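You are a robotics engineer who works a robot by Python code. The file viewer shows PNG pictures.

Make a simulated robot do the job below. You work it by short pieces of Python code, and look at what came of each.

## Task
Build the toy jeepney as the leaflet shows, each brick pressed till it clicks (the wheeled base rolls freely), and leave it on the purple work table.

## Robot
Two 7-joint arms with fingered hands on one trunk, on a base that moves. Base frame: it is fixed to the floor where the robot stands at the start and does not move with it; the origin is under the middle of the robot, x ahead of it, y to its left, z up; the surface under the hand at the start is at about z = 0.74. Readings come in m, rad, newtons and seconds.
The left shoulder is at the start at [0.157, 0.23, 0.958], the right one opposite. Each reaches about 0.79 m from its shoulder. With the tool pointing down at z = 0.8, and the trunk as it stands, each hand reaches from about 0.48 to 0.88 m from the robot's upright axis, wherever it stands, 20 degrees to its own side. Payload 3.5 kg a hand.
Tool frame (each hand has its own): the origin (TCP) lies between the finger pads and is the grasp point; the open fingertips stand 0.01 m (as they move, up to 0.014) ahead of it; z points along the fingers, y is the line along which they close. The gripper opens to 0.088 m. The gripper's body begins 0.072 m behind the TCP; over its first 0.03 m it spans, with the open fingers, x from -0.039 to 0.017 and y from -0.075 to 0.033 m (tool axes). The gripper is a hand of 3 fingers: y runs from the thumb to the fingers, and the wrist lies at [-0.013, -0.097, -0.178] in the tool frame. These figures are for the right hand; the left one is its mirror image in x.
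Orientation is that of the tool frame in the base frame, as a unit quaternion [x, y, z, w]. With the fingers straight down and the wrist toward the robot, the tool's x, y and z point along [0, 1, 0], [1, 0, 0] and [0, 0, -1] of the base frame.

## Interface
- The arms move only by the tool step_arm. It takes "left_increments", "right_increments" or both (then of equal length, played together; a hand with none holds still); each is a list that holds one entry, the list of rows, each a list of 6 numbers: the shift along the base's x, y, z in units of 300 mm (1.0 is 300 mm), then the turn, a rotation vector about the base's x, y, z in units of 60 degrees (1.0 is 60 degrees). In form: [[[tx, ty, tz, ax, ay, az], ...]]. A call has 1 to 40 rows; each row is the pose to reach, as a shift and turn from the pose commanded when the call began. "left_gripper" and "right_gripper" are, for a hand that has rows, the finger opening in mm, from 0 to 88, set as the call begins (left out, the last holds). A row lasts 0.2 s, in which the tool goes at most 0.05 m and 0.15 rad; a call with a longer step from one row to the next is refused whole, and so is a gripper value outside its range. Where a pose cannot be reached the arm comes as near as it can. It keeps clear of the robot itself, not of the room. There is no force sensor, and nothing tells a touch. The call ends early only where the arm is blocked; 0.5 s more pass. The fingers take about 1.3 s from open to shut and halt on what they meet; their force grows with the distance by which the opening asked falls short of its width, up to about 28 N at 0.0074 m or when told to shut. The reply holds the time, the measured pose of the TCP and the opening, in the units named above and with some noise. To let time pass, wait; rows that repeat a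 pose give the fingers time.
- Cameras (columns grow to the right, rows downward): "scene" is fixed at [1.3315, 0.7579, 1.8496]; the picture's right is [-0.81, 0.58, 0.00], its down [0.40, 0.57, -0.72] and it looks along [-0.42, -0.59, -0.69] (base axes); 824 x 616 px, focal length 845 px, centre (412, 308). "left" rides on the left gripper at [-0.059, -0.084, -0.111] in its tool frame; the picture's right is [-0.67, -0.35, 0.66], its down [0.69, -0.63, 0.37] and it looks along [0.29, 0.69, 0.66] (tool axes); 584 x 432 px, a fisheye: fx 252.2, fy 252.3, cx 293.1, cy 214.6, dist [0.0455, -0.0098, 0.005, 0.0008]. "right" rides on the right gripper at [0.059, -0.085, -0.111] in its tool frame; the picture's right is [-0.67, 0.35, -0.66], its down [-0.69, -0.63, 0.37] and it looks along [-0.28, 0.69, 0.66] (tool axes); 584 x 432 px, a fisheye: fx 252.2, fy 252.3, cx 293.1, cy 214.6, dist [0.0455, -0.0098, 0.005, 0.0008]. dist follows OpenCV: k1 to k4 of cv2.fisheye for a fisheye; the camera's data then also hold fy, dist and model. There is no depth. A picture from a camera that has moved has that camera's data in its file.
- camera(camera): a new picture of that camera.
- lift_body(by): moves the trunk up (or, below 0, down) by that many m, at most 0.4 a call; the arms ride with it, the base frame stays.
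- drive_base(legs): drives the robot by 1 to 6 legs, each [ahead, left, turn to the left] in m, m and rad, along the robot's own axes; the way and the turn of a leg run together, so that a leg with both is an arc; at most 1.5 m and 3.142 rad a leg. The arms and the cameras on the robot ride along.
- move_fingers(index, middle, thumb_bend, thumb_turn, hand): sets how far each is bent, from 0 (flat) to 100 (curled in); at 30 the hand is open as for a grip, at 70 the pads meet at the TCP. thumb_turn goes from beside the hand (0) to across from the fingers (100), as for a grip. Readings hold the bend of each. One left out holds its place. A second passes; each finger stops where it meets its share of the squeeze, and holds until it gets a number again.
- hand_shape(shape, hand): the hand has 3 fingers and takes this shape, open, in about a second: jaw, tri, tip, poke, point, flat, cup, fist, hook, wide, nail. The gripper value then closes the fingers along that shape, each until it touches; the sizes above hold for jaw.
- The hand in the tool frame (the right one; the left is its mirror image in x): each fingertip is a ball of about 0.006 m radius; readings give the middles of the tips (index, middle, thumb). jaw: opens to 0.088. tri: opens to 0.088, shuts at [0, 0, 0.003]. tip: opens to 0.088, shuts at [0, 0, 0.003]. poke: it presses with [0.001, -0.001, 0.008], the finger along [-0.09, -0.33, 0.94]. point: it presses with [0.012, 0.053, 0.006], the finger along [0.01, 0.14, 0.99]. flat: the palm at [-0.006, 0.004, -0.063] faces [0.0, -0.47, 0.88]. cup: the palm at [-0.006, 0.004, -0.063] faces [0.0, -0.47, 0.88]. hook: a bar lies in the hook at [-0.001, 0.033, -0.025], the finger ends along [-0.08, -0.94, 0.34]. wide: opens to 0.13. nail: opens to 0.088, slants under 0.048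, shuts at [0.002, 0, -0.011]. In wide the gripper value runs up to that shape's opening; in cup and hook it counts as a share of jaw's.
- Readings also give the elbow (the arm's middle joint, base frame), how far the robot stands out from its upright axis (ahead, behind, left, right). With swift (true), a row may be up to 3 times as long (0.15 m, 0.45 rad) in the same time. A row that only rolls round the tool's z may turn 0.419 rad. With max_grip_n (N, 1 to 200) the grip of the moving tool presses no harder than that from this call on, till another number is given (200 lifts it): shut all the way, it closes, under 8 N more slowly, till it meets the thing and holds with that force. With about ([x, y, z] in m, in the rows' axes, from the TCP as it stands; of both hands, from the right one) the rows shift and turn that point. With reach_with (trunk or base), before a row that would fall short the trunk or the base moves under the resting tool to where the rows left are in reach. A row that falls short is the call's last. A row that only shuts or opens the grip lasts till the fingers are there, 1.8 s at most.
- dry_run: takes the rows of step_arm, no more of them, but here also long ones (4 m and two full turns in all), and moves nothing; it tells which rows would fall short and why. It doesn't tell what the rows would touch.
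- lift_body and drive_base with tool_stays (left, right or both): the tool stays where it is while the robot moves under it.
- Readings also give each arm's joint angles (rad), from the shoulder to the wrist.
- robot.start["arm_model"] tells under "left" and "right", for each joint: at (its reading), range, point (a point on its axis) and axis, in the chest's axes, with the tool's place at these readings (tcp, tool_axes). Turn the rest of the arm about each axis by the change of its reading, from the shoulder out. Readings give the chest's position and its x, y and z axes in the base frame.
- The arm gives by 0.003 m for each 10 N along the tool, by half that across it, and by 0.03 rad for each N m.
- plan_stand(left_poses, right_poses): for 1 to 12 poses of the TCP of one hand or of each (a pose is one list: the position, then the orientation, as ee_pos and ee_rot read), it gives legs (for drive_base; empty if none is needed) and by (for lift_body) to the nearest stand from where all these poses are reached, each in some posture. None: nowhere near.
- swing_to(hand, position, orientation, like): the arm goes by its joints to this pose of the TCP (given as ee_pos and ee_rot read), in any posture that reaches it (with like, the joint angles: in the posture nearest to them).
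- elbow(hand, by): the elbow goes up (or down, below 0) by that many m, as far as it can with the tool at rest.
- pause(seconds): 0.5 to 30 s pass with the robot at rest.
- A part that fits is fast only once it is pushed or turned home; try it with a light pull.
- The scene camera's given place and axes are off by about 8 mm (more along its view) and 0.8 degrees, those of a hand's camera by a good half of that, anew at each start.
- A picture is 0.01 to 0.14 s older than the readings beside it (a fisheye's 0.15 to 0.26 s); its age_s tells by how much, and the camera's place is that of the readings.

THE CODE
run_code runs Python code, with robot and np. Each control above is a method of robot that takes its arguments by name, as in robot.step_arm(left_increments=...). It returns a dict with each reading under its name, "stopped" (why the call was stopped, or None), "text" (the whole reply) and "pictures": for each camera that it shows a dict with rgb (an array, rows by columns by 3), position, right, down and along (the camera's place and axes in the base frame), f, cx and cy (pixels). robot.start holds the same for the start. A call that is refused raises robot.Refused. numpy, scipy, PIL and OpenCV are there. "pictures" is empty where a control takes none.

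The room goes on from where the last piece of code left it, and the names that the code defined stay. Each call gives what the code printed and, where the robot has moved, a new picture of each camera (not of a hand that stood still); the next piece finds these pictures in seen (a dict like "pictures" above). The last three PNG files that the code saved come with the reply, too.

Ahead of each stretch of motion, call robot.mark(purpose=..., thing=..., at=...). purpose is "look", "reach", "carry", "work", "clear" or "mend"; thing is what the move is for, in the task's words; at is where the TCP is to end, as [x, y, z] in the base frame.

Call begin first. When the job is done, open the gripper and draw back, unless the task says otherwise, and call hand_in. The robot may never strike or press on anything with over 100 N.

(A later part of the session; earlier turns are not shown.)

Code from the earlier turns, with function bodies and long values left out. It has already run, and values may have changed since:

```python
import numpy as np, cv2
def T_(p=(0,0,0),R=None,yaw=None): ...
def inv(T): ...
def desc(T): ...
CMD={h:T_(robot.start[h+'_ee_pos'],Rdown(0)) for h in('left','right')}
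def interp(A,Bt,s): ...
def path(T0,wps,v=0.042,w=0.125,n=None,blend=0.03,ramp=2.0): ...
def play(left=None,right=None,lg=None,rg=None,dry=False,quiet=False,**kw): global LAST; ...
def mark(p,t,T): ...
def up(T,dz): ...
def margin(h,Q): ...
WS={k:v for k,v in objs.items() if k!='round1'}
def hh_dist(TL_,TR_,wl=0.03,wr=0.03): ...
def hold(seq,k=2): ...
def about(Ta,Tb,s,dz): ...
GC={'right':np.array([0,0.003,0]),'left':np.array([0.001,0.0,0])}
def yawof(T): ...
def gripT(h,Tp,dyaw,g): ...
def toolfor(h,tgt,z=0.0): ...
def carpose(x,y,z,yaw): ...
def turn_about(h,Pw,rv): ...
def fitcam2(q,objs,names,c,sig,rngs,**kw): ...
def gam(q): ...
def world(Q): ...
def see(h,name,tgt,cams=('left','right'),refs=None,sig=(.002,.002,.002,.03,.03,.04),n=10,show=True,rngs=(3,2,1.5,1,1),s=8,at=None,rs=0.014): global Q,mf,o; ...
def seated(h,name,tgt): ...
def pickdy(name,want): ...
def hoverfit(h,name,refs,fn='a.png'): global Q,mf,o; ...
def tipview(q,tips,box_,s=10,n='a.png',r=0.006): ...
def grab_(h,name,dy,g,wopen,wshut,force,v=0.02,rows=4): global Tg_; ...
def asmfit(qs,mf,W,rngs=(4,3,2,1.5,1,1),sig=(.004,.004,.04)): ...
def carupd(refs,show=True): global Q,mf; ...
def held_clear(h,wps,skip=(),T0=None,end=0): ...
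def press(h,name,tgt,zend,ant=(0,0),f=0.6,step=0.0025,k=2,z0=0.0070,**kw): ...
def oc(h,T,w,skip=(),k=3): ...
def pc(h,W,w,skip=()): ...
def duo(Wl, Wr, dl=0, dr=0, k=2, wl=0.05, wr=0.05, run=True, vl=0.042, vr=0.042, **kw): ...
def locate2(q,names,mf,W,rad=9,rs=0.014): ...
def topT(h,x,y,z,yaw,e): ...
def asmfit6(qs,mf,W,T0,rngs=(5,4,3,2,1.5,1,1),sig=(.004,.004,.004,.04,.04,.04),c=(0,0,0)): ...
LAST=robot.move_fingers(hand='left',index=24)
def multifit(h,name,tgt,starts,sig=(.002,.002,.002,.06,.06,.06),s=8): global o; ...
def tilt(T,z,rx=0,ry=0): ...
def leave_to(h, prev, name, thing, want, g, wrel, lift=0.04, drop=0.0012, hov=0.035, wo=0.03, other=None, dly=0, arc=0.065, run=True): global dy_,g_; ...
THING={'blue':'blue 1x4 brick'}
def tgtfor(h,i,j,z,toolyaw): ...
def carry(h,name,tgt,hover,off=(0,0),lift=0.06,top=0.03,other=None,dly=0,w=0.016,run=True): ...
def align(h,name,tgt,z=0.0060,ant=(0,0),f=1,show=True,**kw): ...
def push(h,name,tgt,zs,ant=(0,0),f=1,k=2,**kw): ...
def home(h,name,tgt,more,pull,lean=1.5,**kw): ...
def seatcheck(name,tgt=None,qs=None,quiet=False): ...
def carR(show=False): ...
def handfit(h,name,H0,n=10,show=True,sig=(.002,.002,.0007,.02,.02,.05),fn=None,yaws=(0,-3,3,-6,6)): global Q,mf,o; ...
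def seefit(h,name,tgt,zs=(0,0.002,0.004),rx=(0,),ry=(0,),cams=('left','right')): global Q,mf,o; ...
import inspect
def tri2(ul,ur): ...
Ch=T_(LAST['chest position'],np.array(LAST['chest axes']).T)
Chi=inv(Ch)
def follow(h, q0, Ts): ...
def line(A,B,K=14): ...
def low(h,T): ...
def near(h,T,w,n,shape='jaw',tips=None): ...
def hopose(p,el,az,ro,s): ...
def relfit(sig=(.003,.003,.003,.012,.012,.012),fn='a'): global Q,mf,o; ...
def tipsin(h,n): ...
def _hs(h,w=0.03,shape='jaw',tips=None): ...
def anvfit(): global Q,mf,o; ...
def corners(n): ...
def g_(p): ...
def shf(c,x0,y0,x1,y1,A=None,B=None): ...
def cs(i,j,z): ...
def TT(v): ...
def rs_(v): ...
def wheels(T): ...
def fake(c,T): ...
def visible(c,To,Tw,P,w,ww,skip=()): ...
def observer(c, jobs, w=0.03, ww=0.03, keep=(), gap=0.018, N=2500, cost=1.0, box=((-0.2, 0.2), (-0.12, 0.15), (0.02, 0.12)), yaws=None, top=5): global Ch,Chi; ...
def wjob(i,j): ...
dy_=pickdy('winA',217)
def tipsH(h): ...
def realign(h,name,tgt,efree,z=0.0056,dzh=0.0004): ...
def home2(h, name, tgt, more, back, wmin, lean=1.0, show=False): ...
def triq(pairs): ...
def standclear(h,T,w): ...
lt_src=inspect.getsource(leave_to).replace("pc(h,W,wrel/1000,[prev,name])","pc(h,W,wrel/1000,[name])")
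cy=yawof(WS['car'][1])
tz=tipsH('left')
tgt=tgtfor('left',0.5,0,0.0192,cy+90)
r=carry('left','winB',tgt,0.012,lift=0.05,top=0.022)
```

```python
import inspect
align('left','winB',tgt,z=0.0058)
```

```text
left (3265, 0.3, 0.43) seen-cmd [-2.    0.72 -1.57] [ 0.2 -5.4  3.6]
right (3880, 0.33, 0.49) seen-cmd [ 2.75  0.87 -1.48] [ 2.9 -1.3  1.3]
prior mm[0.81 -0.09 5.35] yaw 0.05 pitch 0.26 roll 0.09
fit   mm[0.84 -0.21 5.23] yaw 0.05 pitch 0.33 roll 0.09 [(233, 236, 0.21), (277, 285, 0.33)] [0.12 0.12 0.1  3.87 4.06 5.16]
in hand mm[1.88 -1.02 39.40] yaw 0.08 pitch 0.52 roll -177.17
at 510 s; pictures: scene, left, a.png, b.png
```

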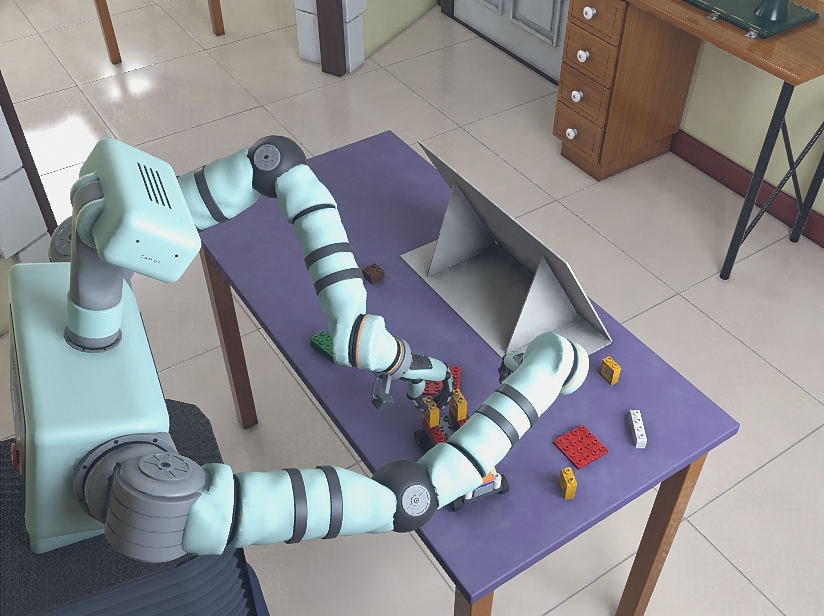

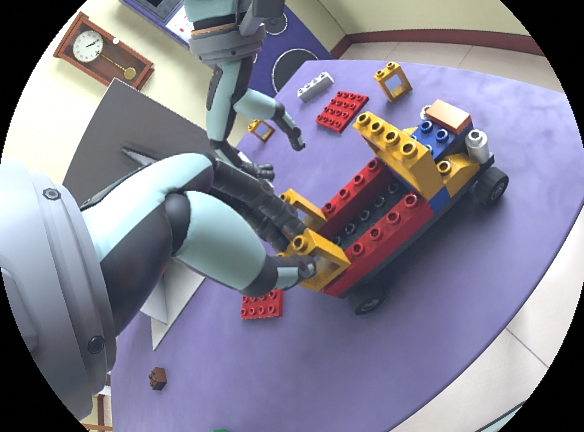

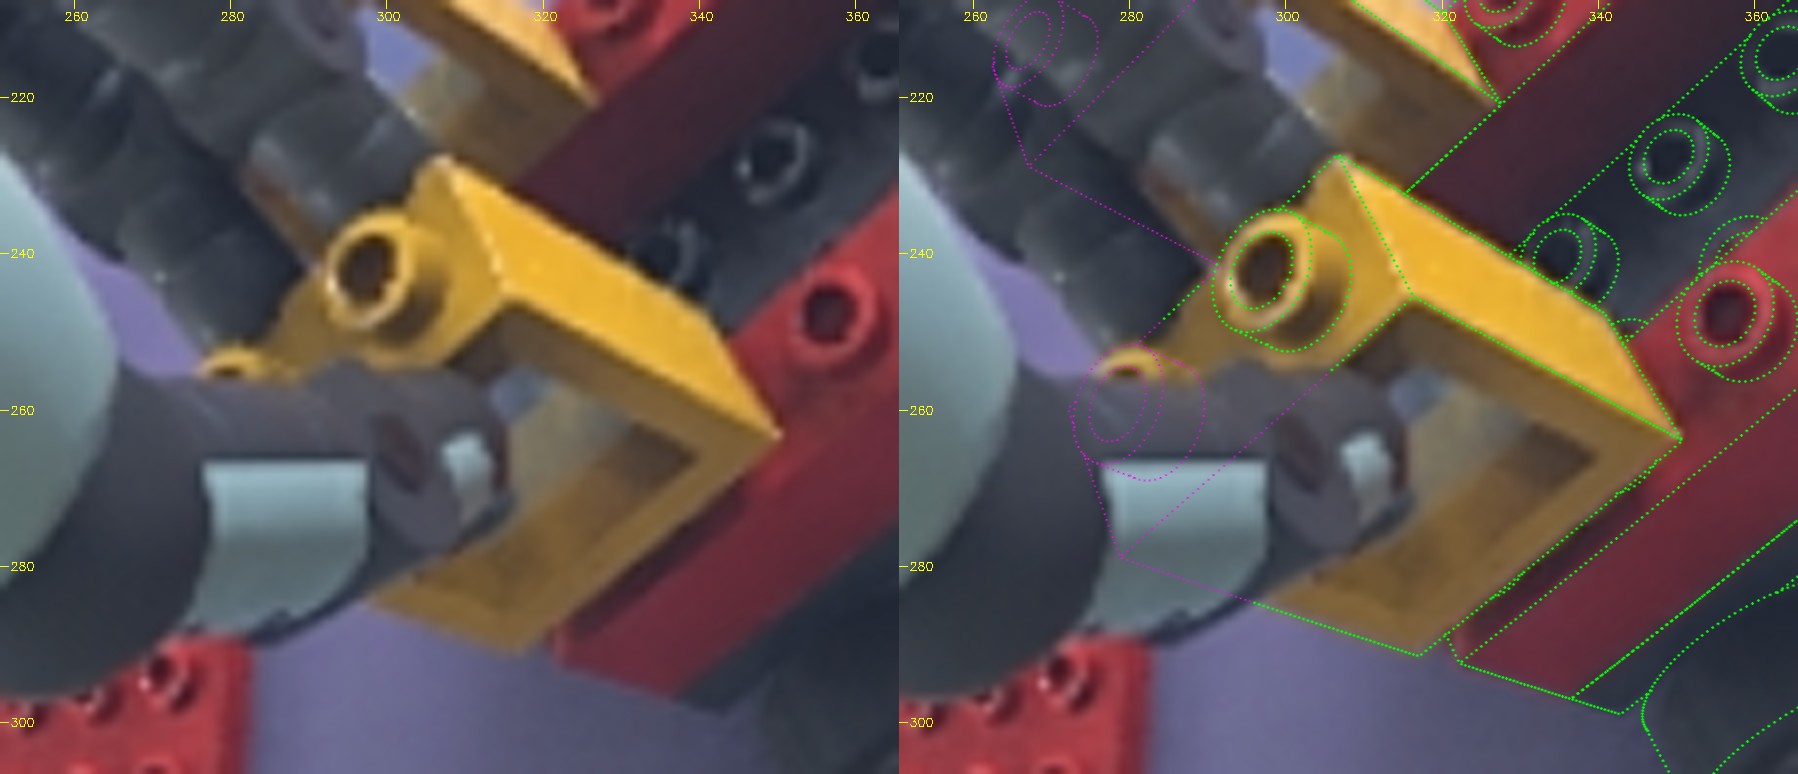

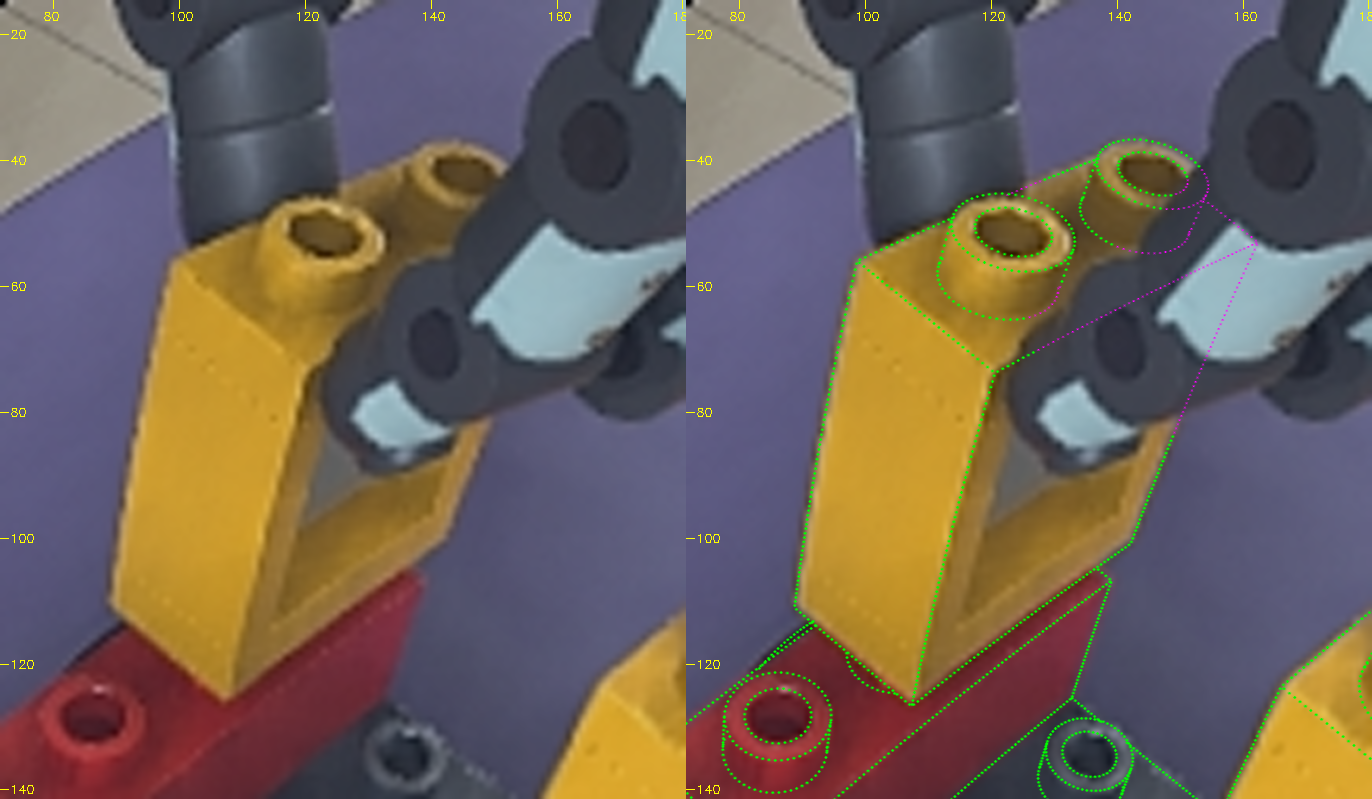

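```python
align('left','winB',tgt,z=0.0051,show=False)
```

```text
left (3254, 0.31, 0.43) seen-cmd [-1.15  0.17 -0.94] [-3.1 -4.7  5.4]
right (3897, 0.35, 0.48) seen-cmd [ 2.79  0.97 -1.42] [ 2.6 -1.2  1.2]
prior mm[0.49 0.95 5.74] yaw 0.10 pitch -0.19 roll 0.00
fit   mm[0.52 0.91 5.67] yaw 0.22 pitch -0.18 roll 0.01 [(232, 235, 0.22), (276, 280, 0.32)] [0.11 0.11 0.1  3.89 3.95 5.21]
in hand mm[1.91 -0.98 39.46] yaw -0.03 pitch 0.51 roll -177.16
at 510 s; pictures: scene
```

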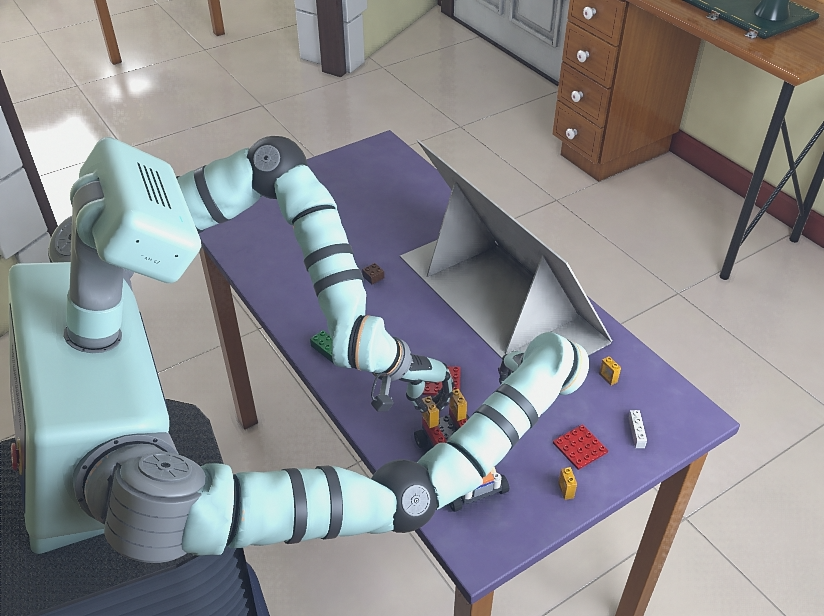

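```python
align('left','winB',tgt,z=0.0052,ant=(0.0001,0.00025),f=0,show=False)
```

```text
left (3250, 0.3, 0.43) seen-cmd [-1.89  0.79 -1.15] [ 0.6  1.6 -0.9]
right (3875, 0.35, 0.49) seen-cmd [ 2.76  0.99 -1.43] [ 2.8 -1.   1.2]
prior mm[-0.43 -0.89 4.99] yaw -0.36 pitch -0.06 roll -0.38
fit   mm[-0.43 -0.80 5.06] yaw -0.34 pitch -0.20 roll -0.36 [(233, 236, 0.22), (277, 283, 0.31)] [0.12 0.12 0.1  3.85 3.99 5.16]
in hand mm[1.91 -1.07 39.39] yaw -0.04 pitch 0.66 roll -177.14
at 511 s; pictures: scene
```

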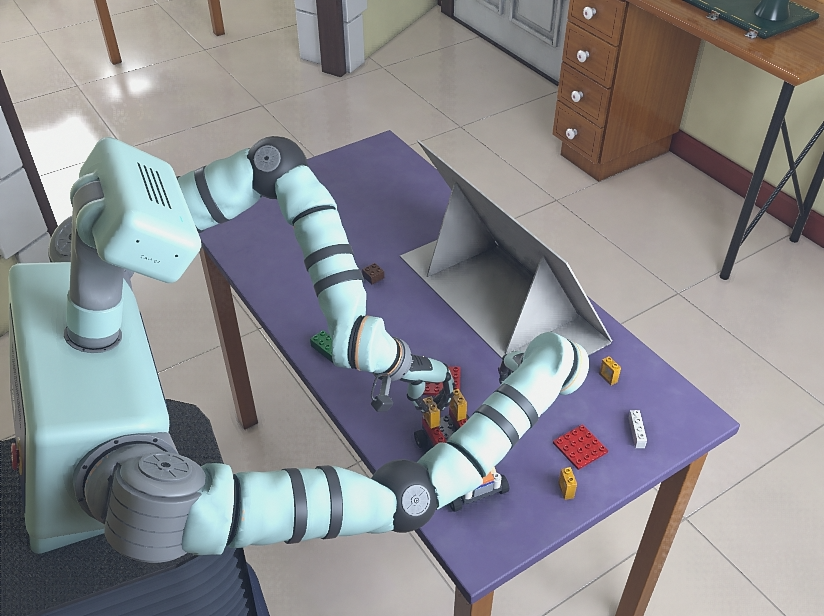

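```python
align('left','winB',tgt,z=0.0051,ant=(-0.00015,-0.0005),f=0,show=False)
```

```text
left (3241, 0.3, 0.43) seen-cmd [-1.37  0.68 -0.83] [-0.1  0.8  2.3]
right (3882, 0.34, 0.49) seen-cmd [ 2.78  0.99 -1.41] [ 2.6 -1.2  1.3]
prior mm[-0.13 0.08 5.42] yaw 0.18 pitch -0.23 roll -0.30
fit   mm[-0.06 0.03 5.40] yaw 0.02 pitch -0.23 roll -0.39 [(232, 236, 0.24), (279, 284, 0.32)] [0.12 0.12 0.1  3.92 4.01 5.34]
in hand mm[1.98 -1.02 39.41] yaw 0.12 pitch 0.64 roll -177.22
at 512 s; pictures: scene
```

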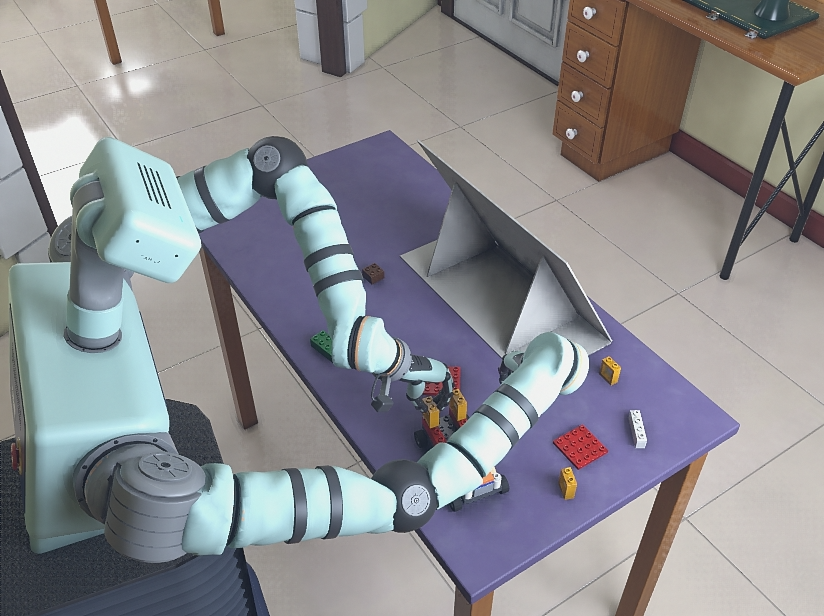

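```python
mark('work',THING['winB'],toolfor('left',tgt))
r=push('left','winB',tgt,[0.0046,0.003,0.001,-0.0005],f=0.0,k=1)
seefit('left','winB',tgt,zs=(0.001,0.003,0.0045))
```

```text
t=512.8 stopped: None
  left [0.8095, 0.0989, 0.8306] err mm [-0.8  2.9  2. ] rot mrad [2. 4. 4.] w 0.0155 tips [[-7.7, 11.7, 2.6], [7.9, 11.9, 1.9], [0.4, -11.5, 1.2]]
left (3282, 0.3, 0.44) seen-cmd [-1.95  2.09  1.45] [0.9 1.9 3.5]
right (3845, 0.34, 0.49) seen-cmd [ 3.35  1.73 -1.22] [ 2.6 -0.6  1.1]
fit   mm[0.29 -0.11 2.65] yaw -0.33 pitch -2.23 roll 0.52 1.02 [(236, 237, 0.23), (286, 287, 0.3)]
in hand mm[3.53 -1.79 38.48] yaw 0.64 pitch 2.66 roll -176.23
at 513 s; pictures: scene, left, a.png, b.png
```

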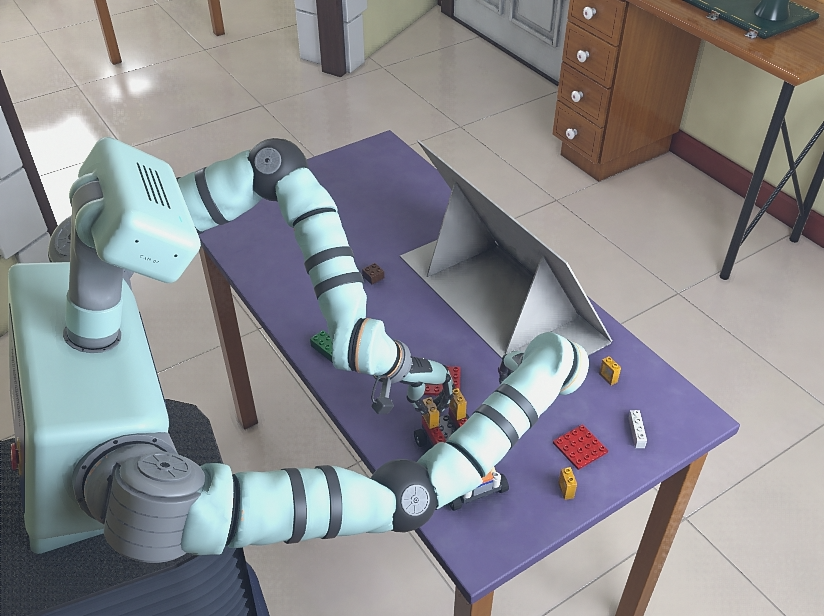

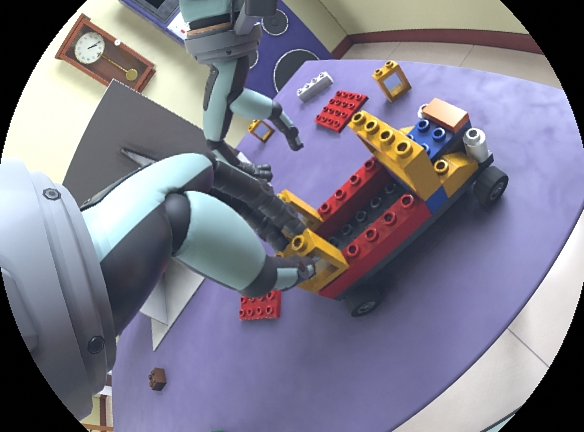

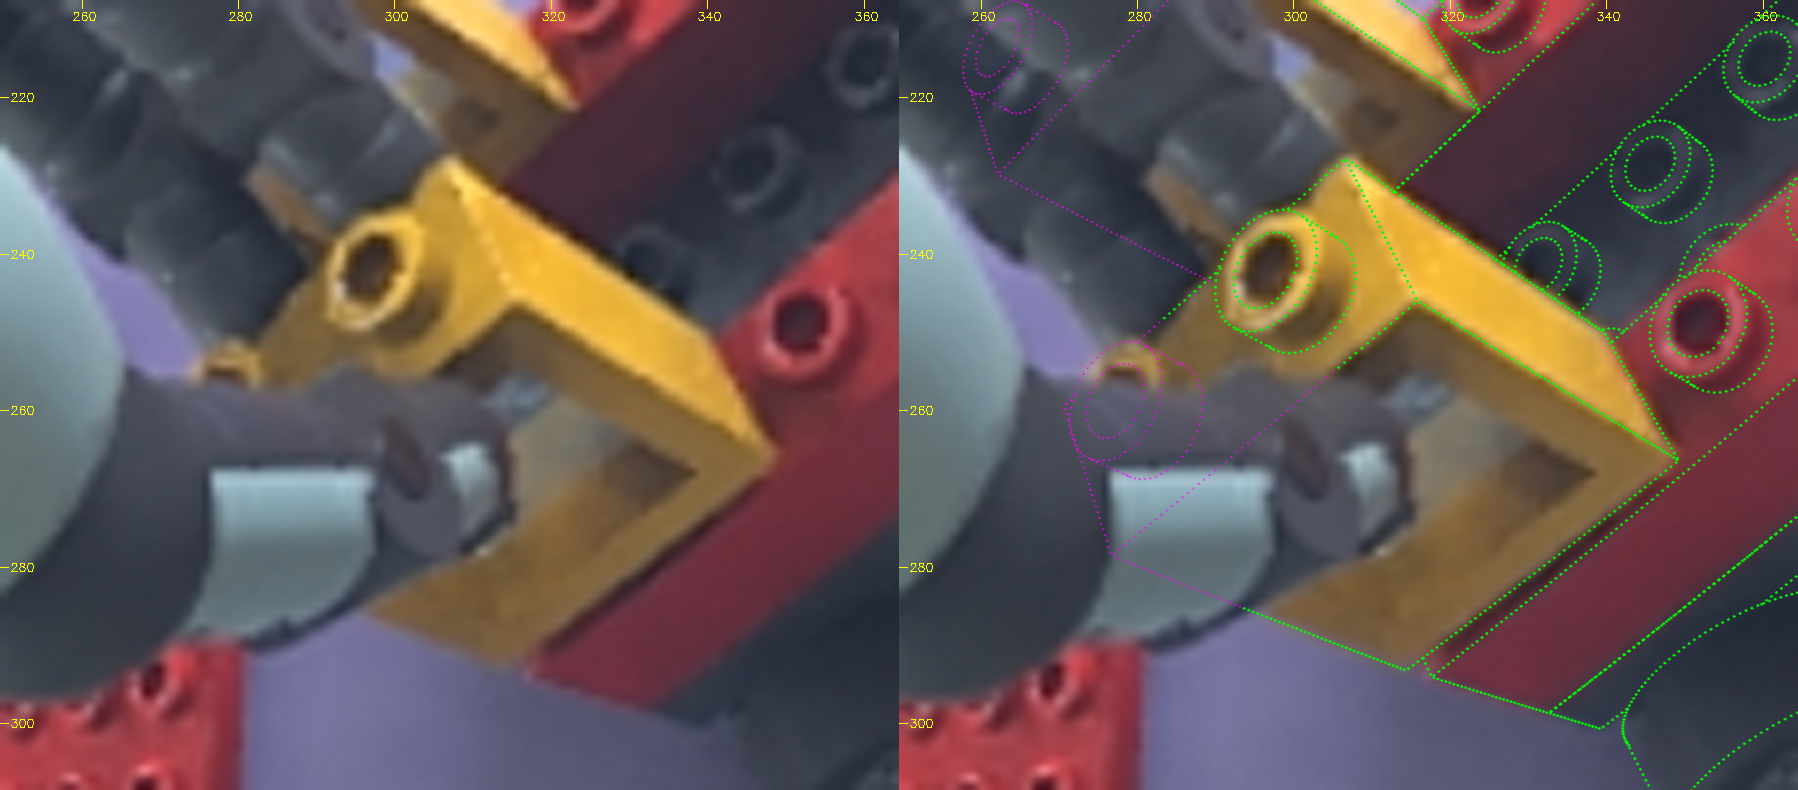

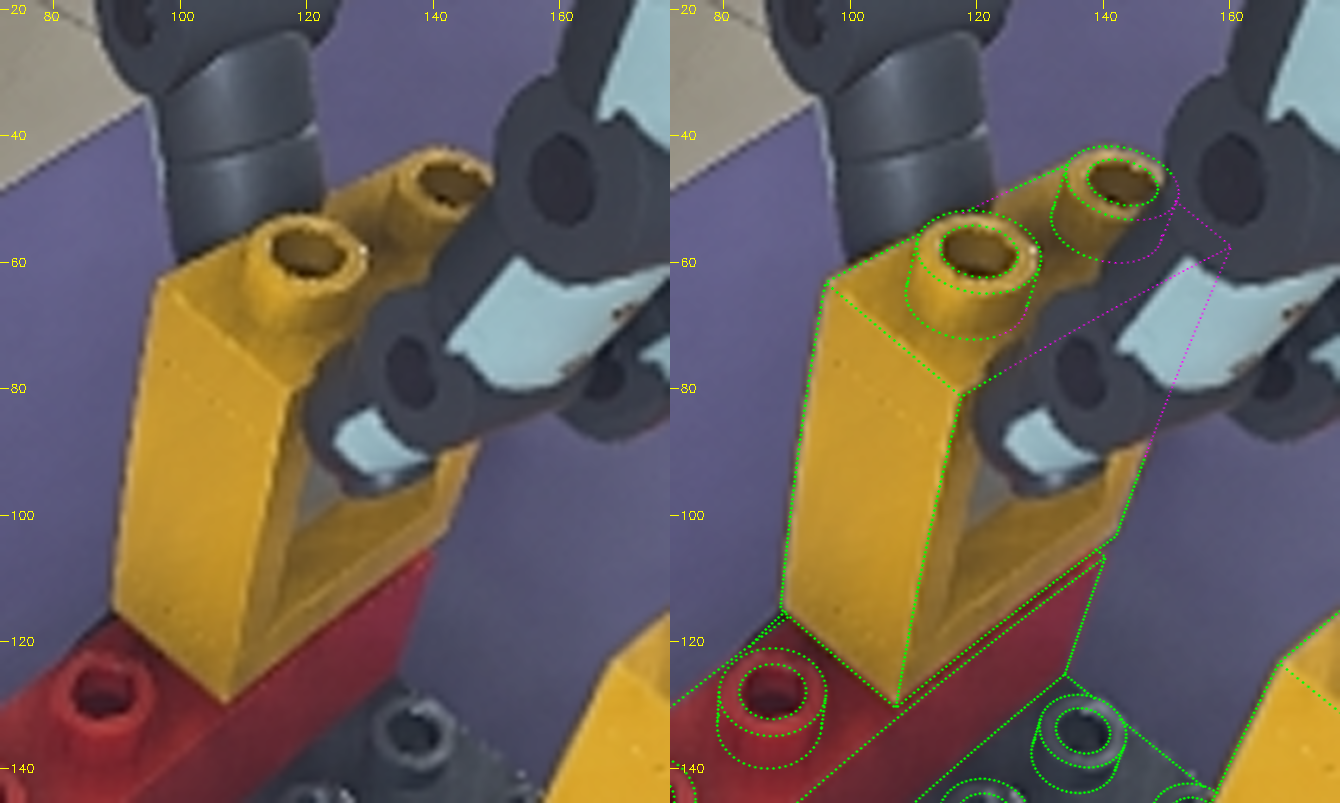

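```python
ok=home2('left','winB',tgt,0.0054,0.0018,0.008,show=True)
```

```text
t=513.9 stopped: None
  left [0.8078, 0.096, 0.8277] err mm [-2.5  1.5  4.4] rot mrad [5. 2. 5.] w 0.0156 tips [[-7.7, 11.7, 2.6], [7.9, 11.9, 1.9], [0.4, -11.5, 1.2]]
t=514.9 stopped: None
  left [0.8088, 0.0958, 0.8305] err mm [-1.5  1.3  0. ] rot mrad [3. 1. 5.] w 0.0149 tips [[-7.7, 11.7, 2.6], [7.9, 11.9, 1.9], [0.1, -11.4, 2.0]]
left (3214, 0.29, 0.44) seen-cmd [-2.02  1.84 -2.39] [ 8.5 -2.4  5.4]
right (3856, 0.33, 0.49) seen-cmd [ 3.03  1.66 -2.01] [ 8.7 -2.2  3.7]
prior mm[0.00 0.00 0.00] yaw 0.00 pitch 0.00 roll 0.00
fit   mm[0.33 -0.11 -0.06] yaw -0.25 pitch -0.18 roll 0.15 [(233, 236, 0.26), (280, 286, 0.3)] [0.12 0.12 0.1  3.87 4.06 5.19]
in hand mm[3.67 -1.75 39.14] yaw 0.72 pitch 3.32 roll -176.20
winB gap mm (rear-near, rear-far, front-near, front-far) [-0.18 -0.23 -0.   -0.06] [(234, 236, 0.32), (281, 286, 0.3)] sd 0.1
at 515 s; pictures: scene, a.png, b.png
```

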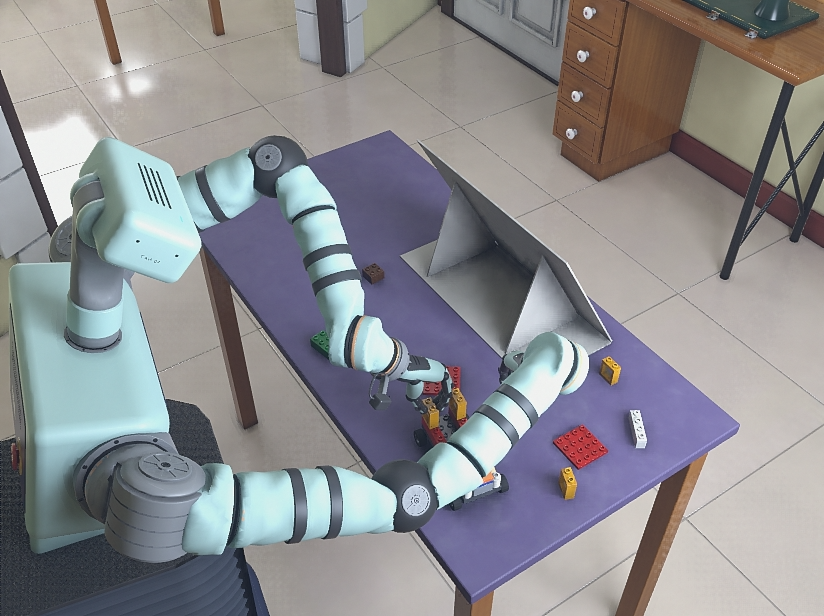

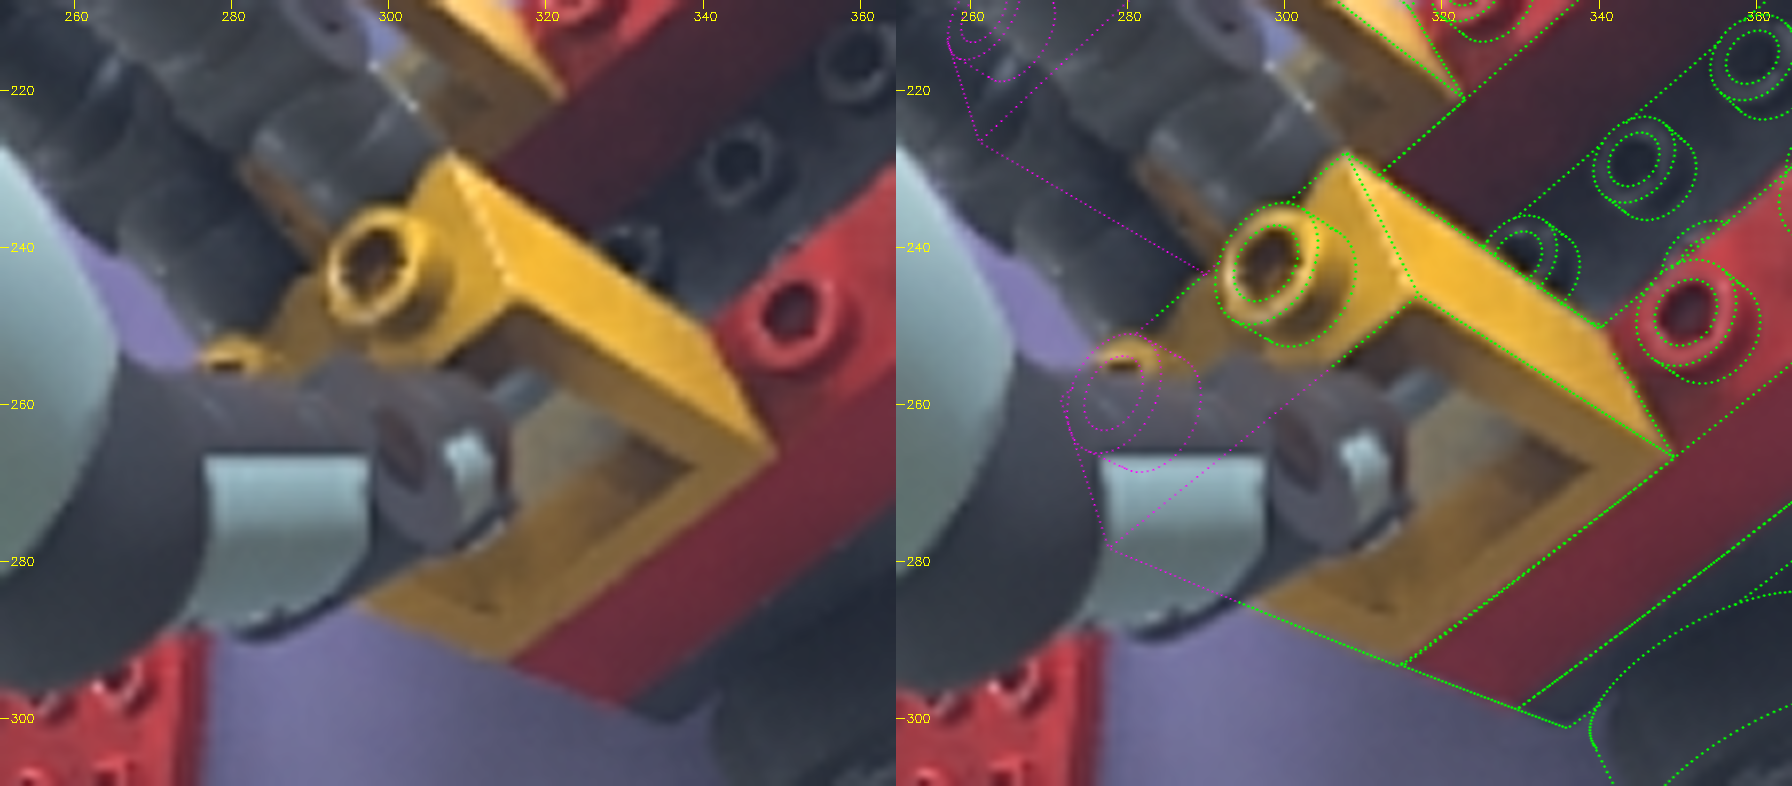

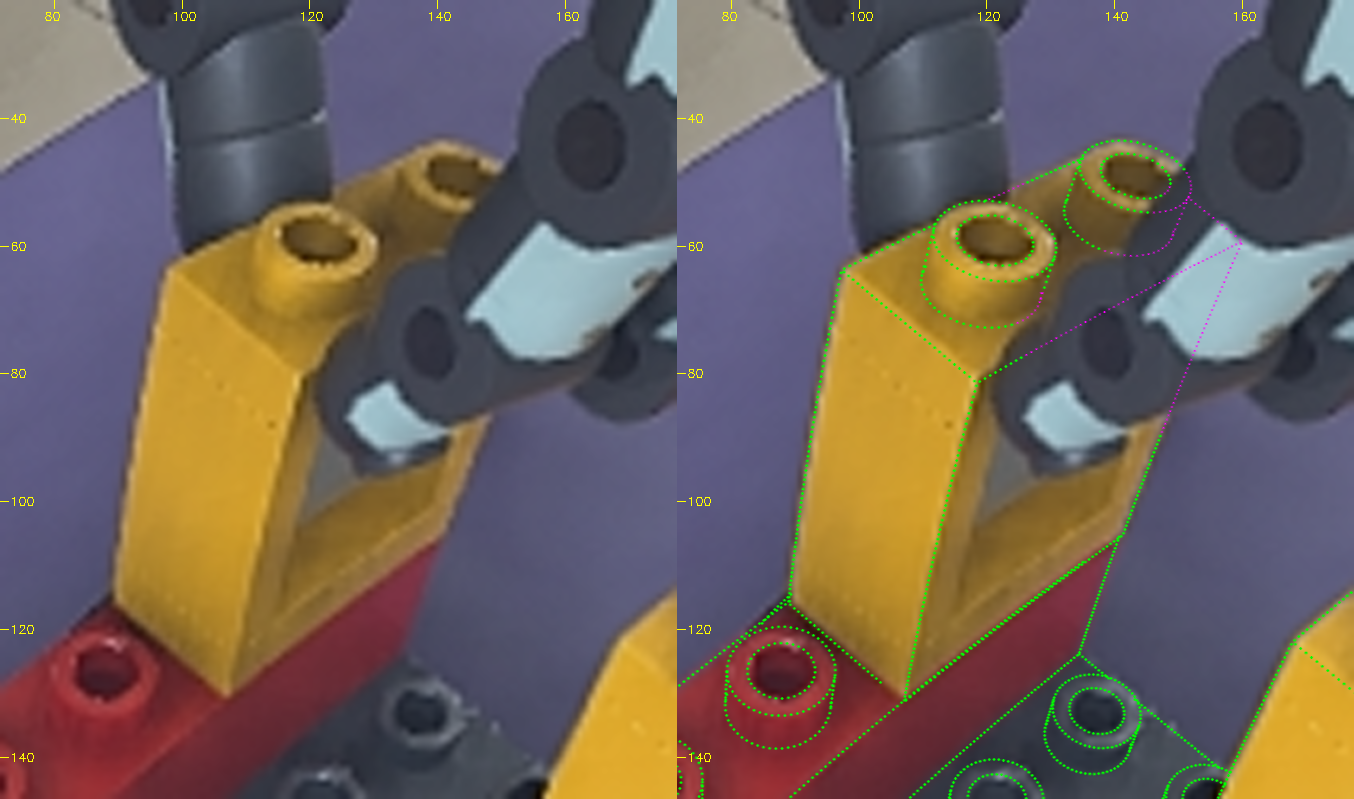

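```python
seated('left','winB',tgt)
dyC=pickdy('winC',154); TgC=gripT('right',WS['winC'][1],dyC,(0,0,0.0392)); print(dyC,desc(TgC))
res=observer('left',[wjob(3.5,3),wjob(3.5,0)],keep=[up(TgC,0.04)])
print(LAST['left_joint angles'],LAST['right_joint angles'])
print(desc(CMD['left']),desc(inv(WS['car'][1])@CMD['left']))
print(GC)
```

```text
270 mm[696.00 296.55 777.72] yaw -115.47 pitch 0.00 roll 180.00
0.345 sd 0.267 gap 21 [-2.00000e-02  1.13000e-01  1.10000e-01  1.01797e+02] [ 2.   0.1 -1.3  0.4  2.2 -1.2 -0.2]
0.356 sd 0.273 gap 72 [-1.0800e-01  1.3300e-01  4.8000e-02  9.8934e+01] [ 1.8  0.3 -1.3  0.6  2.3 -1.1 -0.4]
0.358 sd 0.274 gap 22 [-5.3000e-02  1.0700e-01  7.0000e-02  8.5667e+01] [ 1.9  0.1 -1.2  0.2  2.4 -1.4 -0.7]
0.369 sd 0.300 gap 33 [-5.00000e-02  1.13000e-01  9.10000e-02  1.12312e+02] [ 1.9  0.4 -1.4  0.8  2.1 -1.   0.1]
0.370 sd 0.287 gap 64 [-1.1700e-01  1.1400e-01  2.5000e-02  9.4535e+01] [ 1.7  0.4 -1.4  0.8  2.3 -1.1 -0.5]
[2.253, 0.442, -1.868, 1.745, 1.487, -1.319, 2.386] [1.428, 0.464, -0.443, 0.848, 1.861, -1.74, -0.459]
mm[810.29 94.47 830.50] yaw -103.03 pitch 2.67 roll 176.36 mm[-64.17 -26.99 60.84] yaw 179.95 pitch 2.67 roll 176.36
{'right': array([0.    , 0.0022, 0.    ]), 'left': array([0.0004, 0.0013, 0.    ])}
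at 515 s; pictures: none, as the robot has not moved
```

```python
res=observer('left',[wjob(3.5,3),wjob(3.5,0)],keep=[up(TgC,0.04)],box=((-0.17,-0.09),(0.03,0.13),(0.01,0.09)),yaws=(95,150),cost=0.6,top=10)
```

```text
0.317 sd 0.267 gap 63 [-1.0100e-01  1.2700e-01  2.6000e-02  9.6978e+01] [ 1.8  0.3 -1.3  0.6  2.3 -1.1 -0.5]
0.321 sd 0.273 gap 58 [-9.30000e-02  1.25000e-01  3.70000e-02  1.00653e+02] [ 1.8  0.3 -1.4  0.6  2.2 -1.1 -0.3]
0.322 sd 0.272 gap 67 [-1.0600e-01  1.3000e-01  3.7000e-02  9.6973e+01] [ 1.8  0.3 -1.3  0.6  2.3 -1.1 -0.5]
0.331 sd 0.284 gap 57 [-9.50000e-02  1.22000e-01  4.40000e-02  1.01902e+02] [ 1.8  0.4 -1.4  0.7  2.2 -1.  -0.3]
0.336 sd 0.287 gap 72 [-1.2100e-01  1.2100e-01  3.3000e-02  1.0018e+02] [ 1.8  0.5 -1.4  0.8  2.3 -1.  -0.3]
0.336 sd 0.288 gap 60 [-1.0400e-01  1.2200e-01  5.2000e-02  9.9179e+01] [ 1.8  0.4 -1.4  0.7  2.3 -1.1 -0.3]
0.337 sd 0.286 gap 70 [-1.1500e-01  1.2800e-01  5.3000e-02  9.5322e+01] [ 1.8  0.4 -1.3  0.6  2.3 -1.2 -0.5]
0.339 sd 0.292 gap 59 [-9.90000e-02  1.22000e-01  5.60000e-02  1.01072e+02] [ 1.8  0.4 -1.4  0.7  2.2 -1.1 -0.3]
0.342 sd 0.293 gap 76 [-1.18000e-01  1.29000e-01  6.40000e-02  1.01083e+02] [ 1.8  0.4 -1.4  0.7  2.3 -1.1 -0.3]
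0.344 sd 0.300 gap 51 [-9.90000e-02  1.08000e-01  1.80000e-02  1.05836e+02] [ 1.8  0.5 -1.5  0.9  2.1 -0.9 -0.1]
at 515 s; pictures: none, as the robot has not moved
```

```python
def chk(sl,sr,wl=0.032,wr=0.032,skipl=(),skipr=(),l0=0,r0=0):
    global Ch,Chi
    n=max(len(sl),len(sr)); sl=list(sl)+[sl[-1]]*(n-len(sl)); sr=list(sr)+[sr[-1]]*(n-len(sr))
    g=[hh_dist(a,b,wl,wr) for a,b in zip(sl,sr)]; print('rows',n,'hand gap',round(min(g)*1000),'at',int(np.argmin(g)))
    Ch=T_(LAST['chest position'],np.array(LAST['chest axes']).T); Chi=inv(Ch)
    for h,s,w,sk,k0 in(('left',sl,wl,skipl,l0),('right',sr,wr,skipr,r0)):
        c=[(oc(h,T,w,sk,1)[0],k) for k,T in enumerate(s) if k>=k0]; sc=min(min(standclear(h,T,w)) for T in s)
        qq,e,el=follow(h,np.array(LAST[h+'_joint angles']),np.array([s]))
        print(h,'obj',min(c),'stand',sc,'ik err',e.round(4),'margin',margin(h,qq[0]).min().round(2),qq[0,-1].round(1),'elbow z',el[0,:,2].min().round(2))
    return sl,sr
OL=carpose(-0.105,0.122,0.04,100)
L0=up(CMD['left'],-0.0012)
sl=[L0]*3+path(L0,[up(L0,0.04),up(interp(L0,OL,0.7),0.045),OL],0.035,0.125,None,0.03,2)
HC=up(TgC,0.035)
sr=path(CMD['right'],[up(interp(CMD['right'],HC,0.25),0.03),up(interp(CMD['right'],HC,0.8),0.025),HC],0.042,0.125,None,0.03,2)
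sl,sr=chk(sl,sr,skipl=('winB',),l0=3)
print([oc('left',T,0.031,(),1)[0] for T in sl])
```

```text
rows 16 hand gap 61 at 5
left obj ((13, 'winA'), 3) stand 57 ik err [0.] margin 0.63 [ 1.8  0.4 -1.3  0.7  2.2 -1.1 -0.3] elbow z 1.01
right obj ((26, 'winC'), 15) stand 119 ik err [0.] margin 0.81 [ 1.2  0.8 -0.6  1.4  1.1 -1.7  1.3] elbow z 0.92
[(6, 'winB'), (6, 'winB'), (6, 'winB'), (6, 'winB'), (22, 'winB'), (26, 'winB'), (25, 'winB'), (27, 'winA'), (25, 'winA'), (27, 'winA'), (32, 'winA'), (41, 'winA'), (54, 'winA'), (68, 'winA'), (63, 'leaflet'), (57, 'leaflet')]
at 515 s; pictures: none, as the robot has not moved
```

```python
mark('reach',THING['winC'],TgC)
r=play(left=hold(sl,1),right=hold(sr,1),lg=31,rg=31)
carupd({'left':['roofB','white','winC']},show=True)
hoverfit('right','winC',['roofB','white'])
```

```text
t=519.1 stopped: None
  left [0.655, 0.0899, 0.8089] err mm [-0.9  1.8 -0.8] rot mrad [-1. -6.  2.] w 0.0295 tips [[-6.7, 21.2, 3.3], [7.8, 22.8, 4.1], [-0.6, -22.7, 2.5]]
  right [0.694, 0.2966, 0.813] err mm [-2.   0.1  0.3] rot mrad [ 1. -2.  3.] w 0.0307 tips [[7.4, 20.3, 3.4], [-7.8, 20.9, 4.7], [0.2, -22.5, 2.4]]
left (656, 0.51, 0.4) seen-cmd [-3.84  1.02  4.03]
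car moved mm[0.83 -1.14 0.00] yaw -0.16 pitch 0.00 roll 0.00 [0.06 0.04 0.74]
mm[799.70 163.61 769.66] yaw 76.86 pitch 0.00 roll 0.00
right (1620, 0.26, 0.45) seen-cmd [ 0.84 -3.24  0.34] [ 0.7 -6.  -1.6]
winC moved mm[-0.07 -0.12 0.00] yaw -0.03 pitch 0.00 roll 0.00 [(241, 241, 0.18)] [ 0.12  0.12  0.    0.    0.   10.27]
at 519 s; pictures: scene, right, left, c.png, a.png
```

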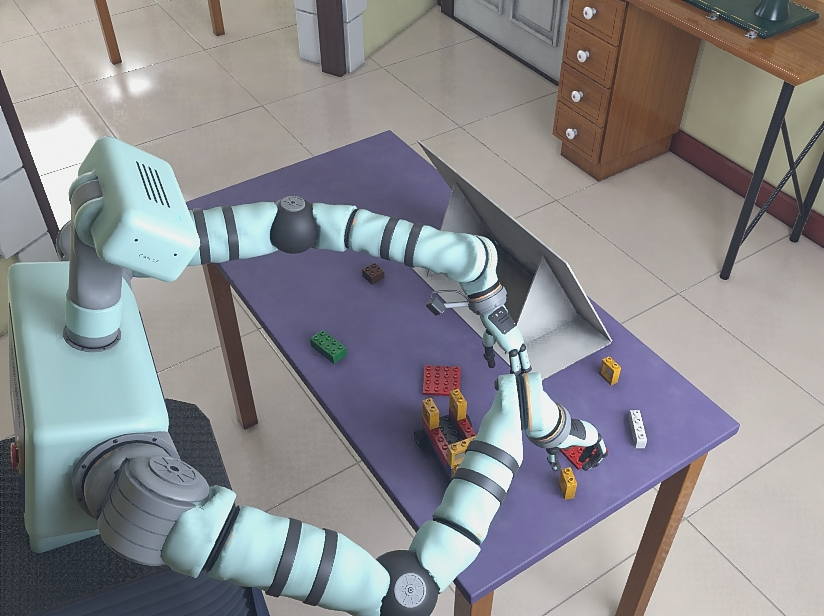

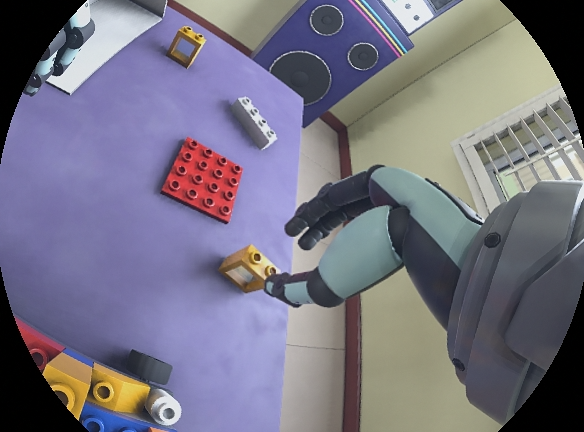

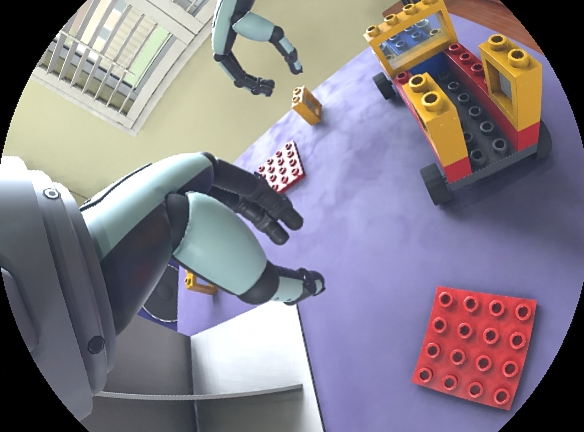

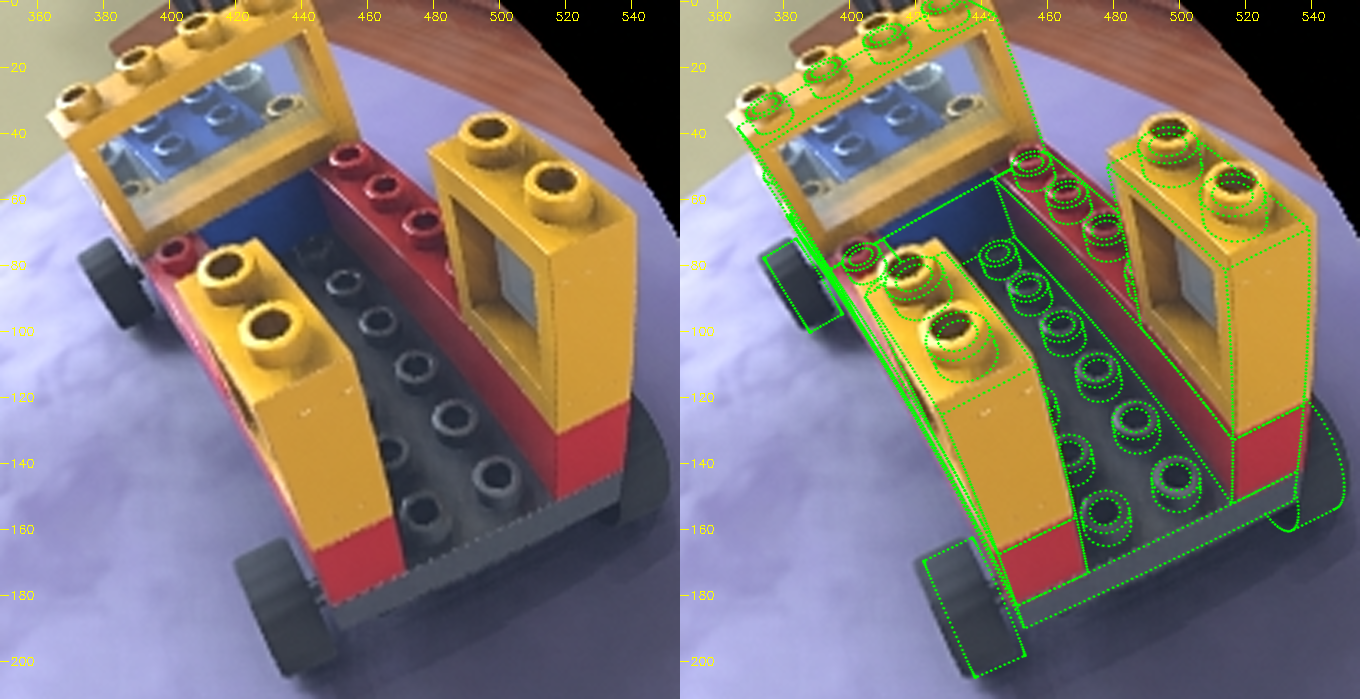

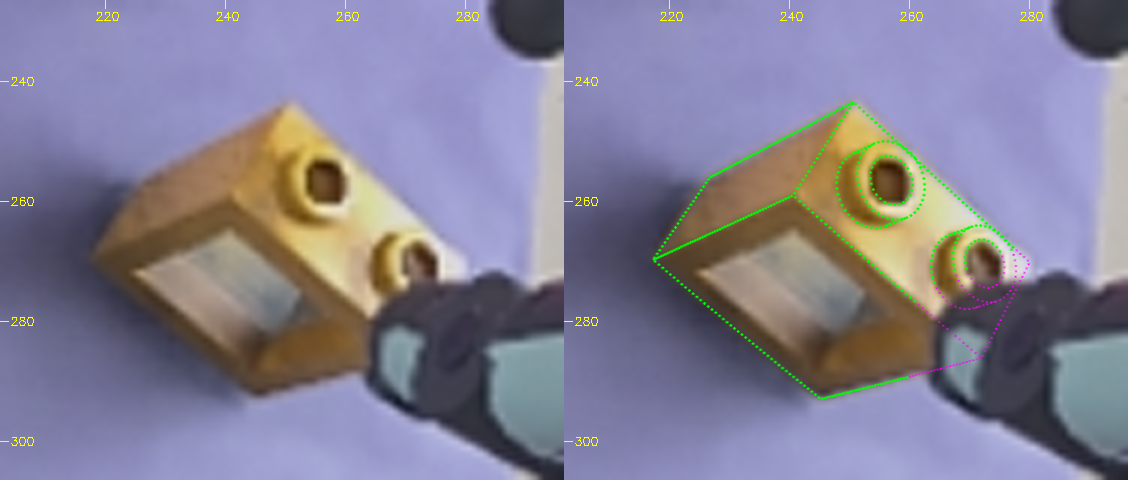

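```python
r=grab_('right','winC',dyC,(0,0,0.0392),None,6,12)
print(tipsH('right'))
carupd({'left':['roofA','roofB','winC'][:2]},show=True)
```

```text
t=521.8 stopped: None
  right [0.6948, 0.3005, 0.7778] err mm [-0.3  0.6  0.4] rot mrad [ 1. -2.  3.] w 0.0124 tips [[6.7, 9.2, 3.0], [-8.1, 9.7, 3.5], [0.3, -13.0, 1.8]]
right winC in hand mm[0.03 0.72 39.21] yaw 1.74 pitch -0.75 roll -177.74 0.51 [(233, 235, 0.22)] [ 0.25  0.37  0.55  7.69  5.68 10.14]
[[ 6.5 -6.8 36.6]
 [-8.3 -7.8 35.9]
 [-0.6 15.2 36.8]]
left (1849, 0.34, 0.48) seen-cmd [-0.89  1.1   0.68]
car moved mm[-0.90 -0.75 0.00] yaw -0.06 pitch 0.00 roll 0.00 [0.05 0.04 0.71]
mm[800.23 162.56 769.66] yaw 76.81 pitch 0.00 roll 0.00
at 522 s; pictures: scene, right, c.png
```

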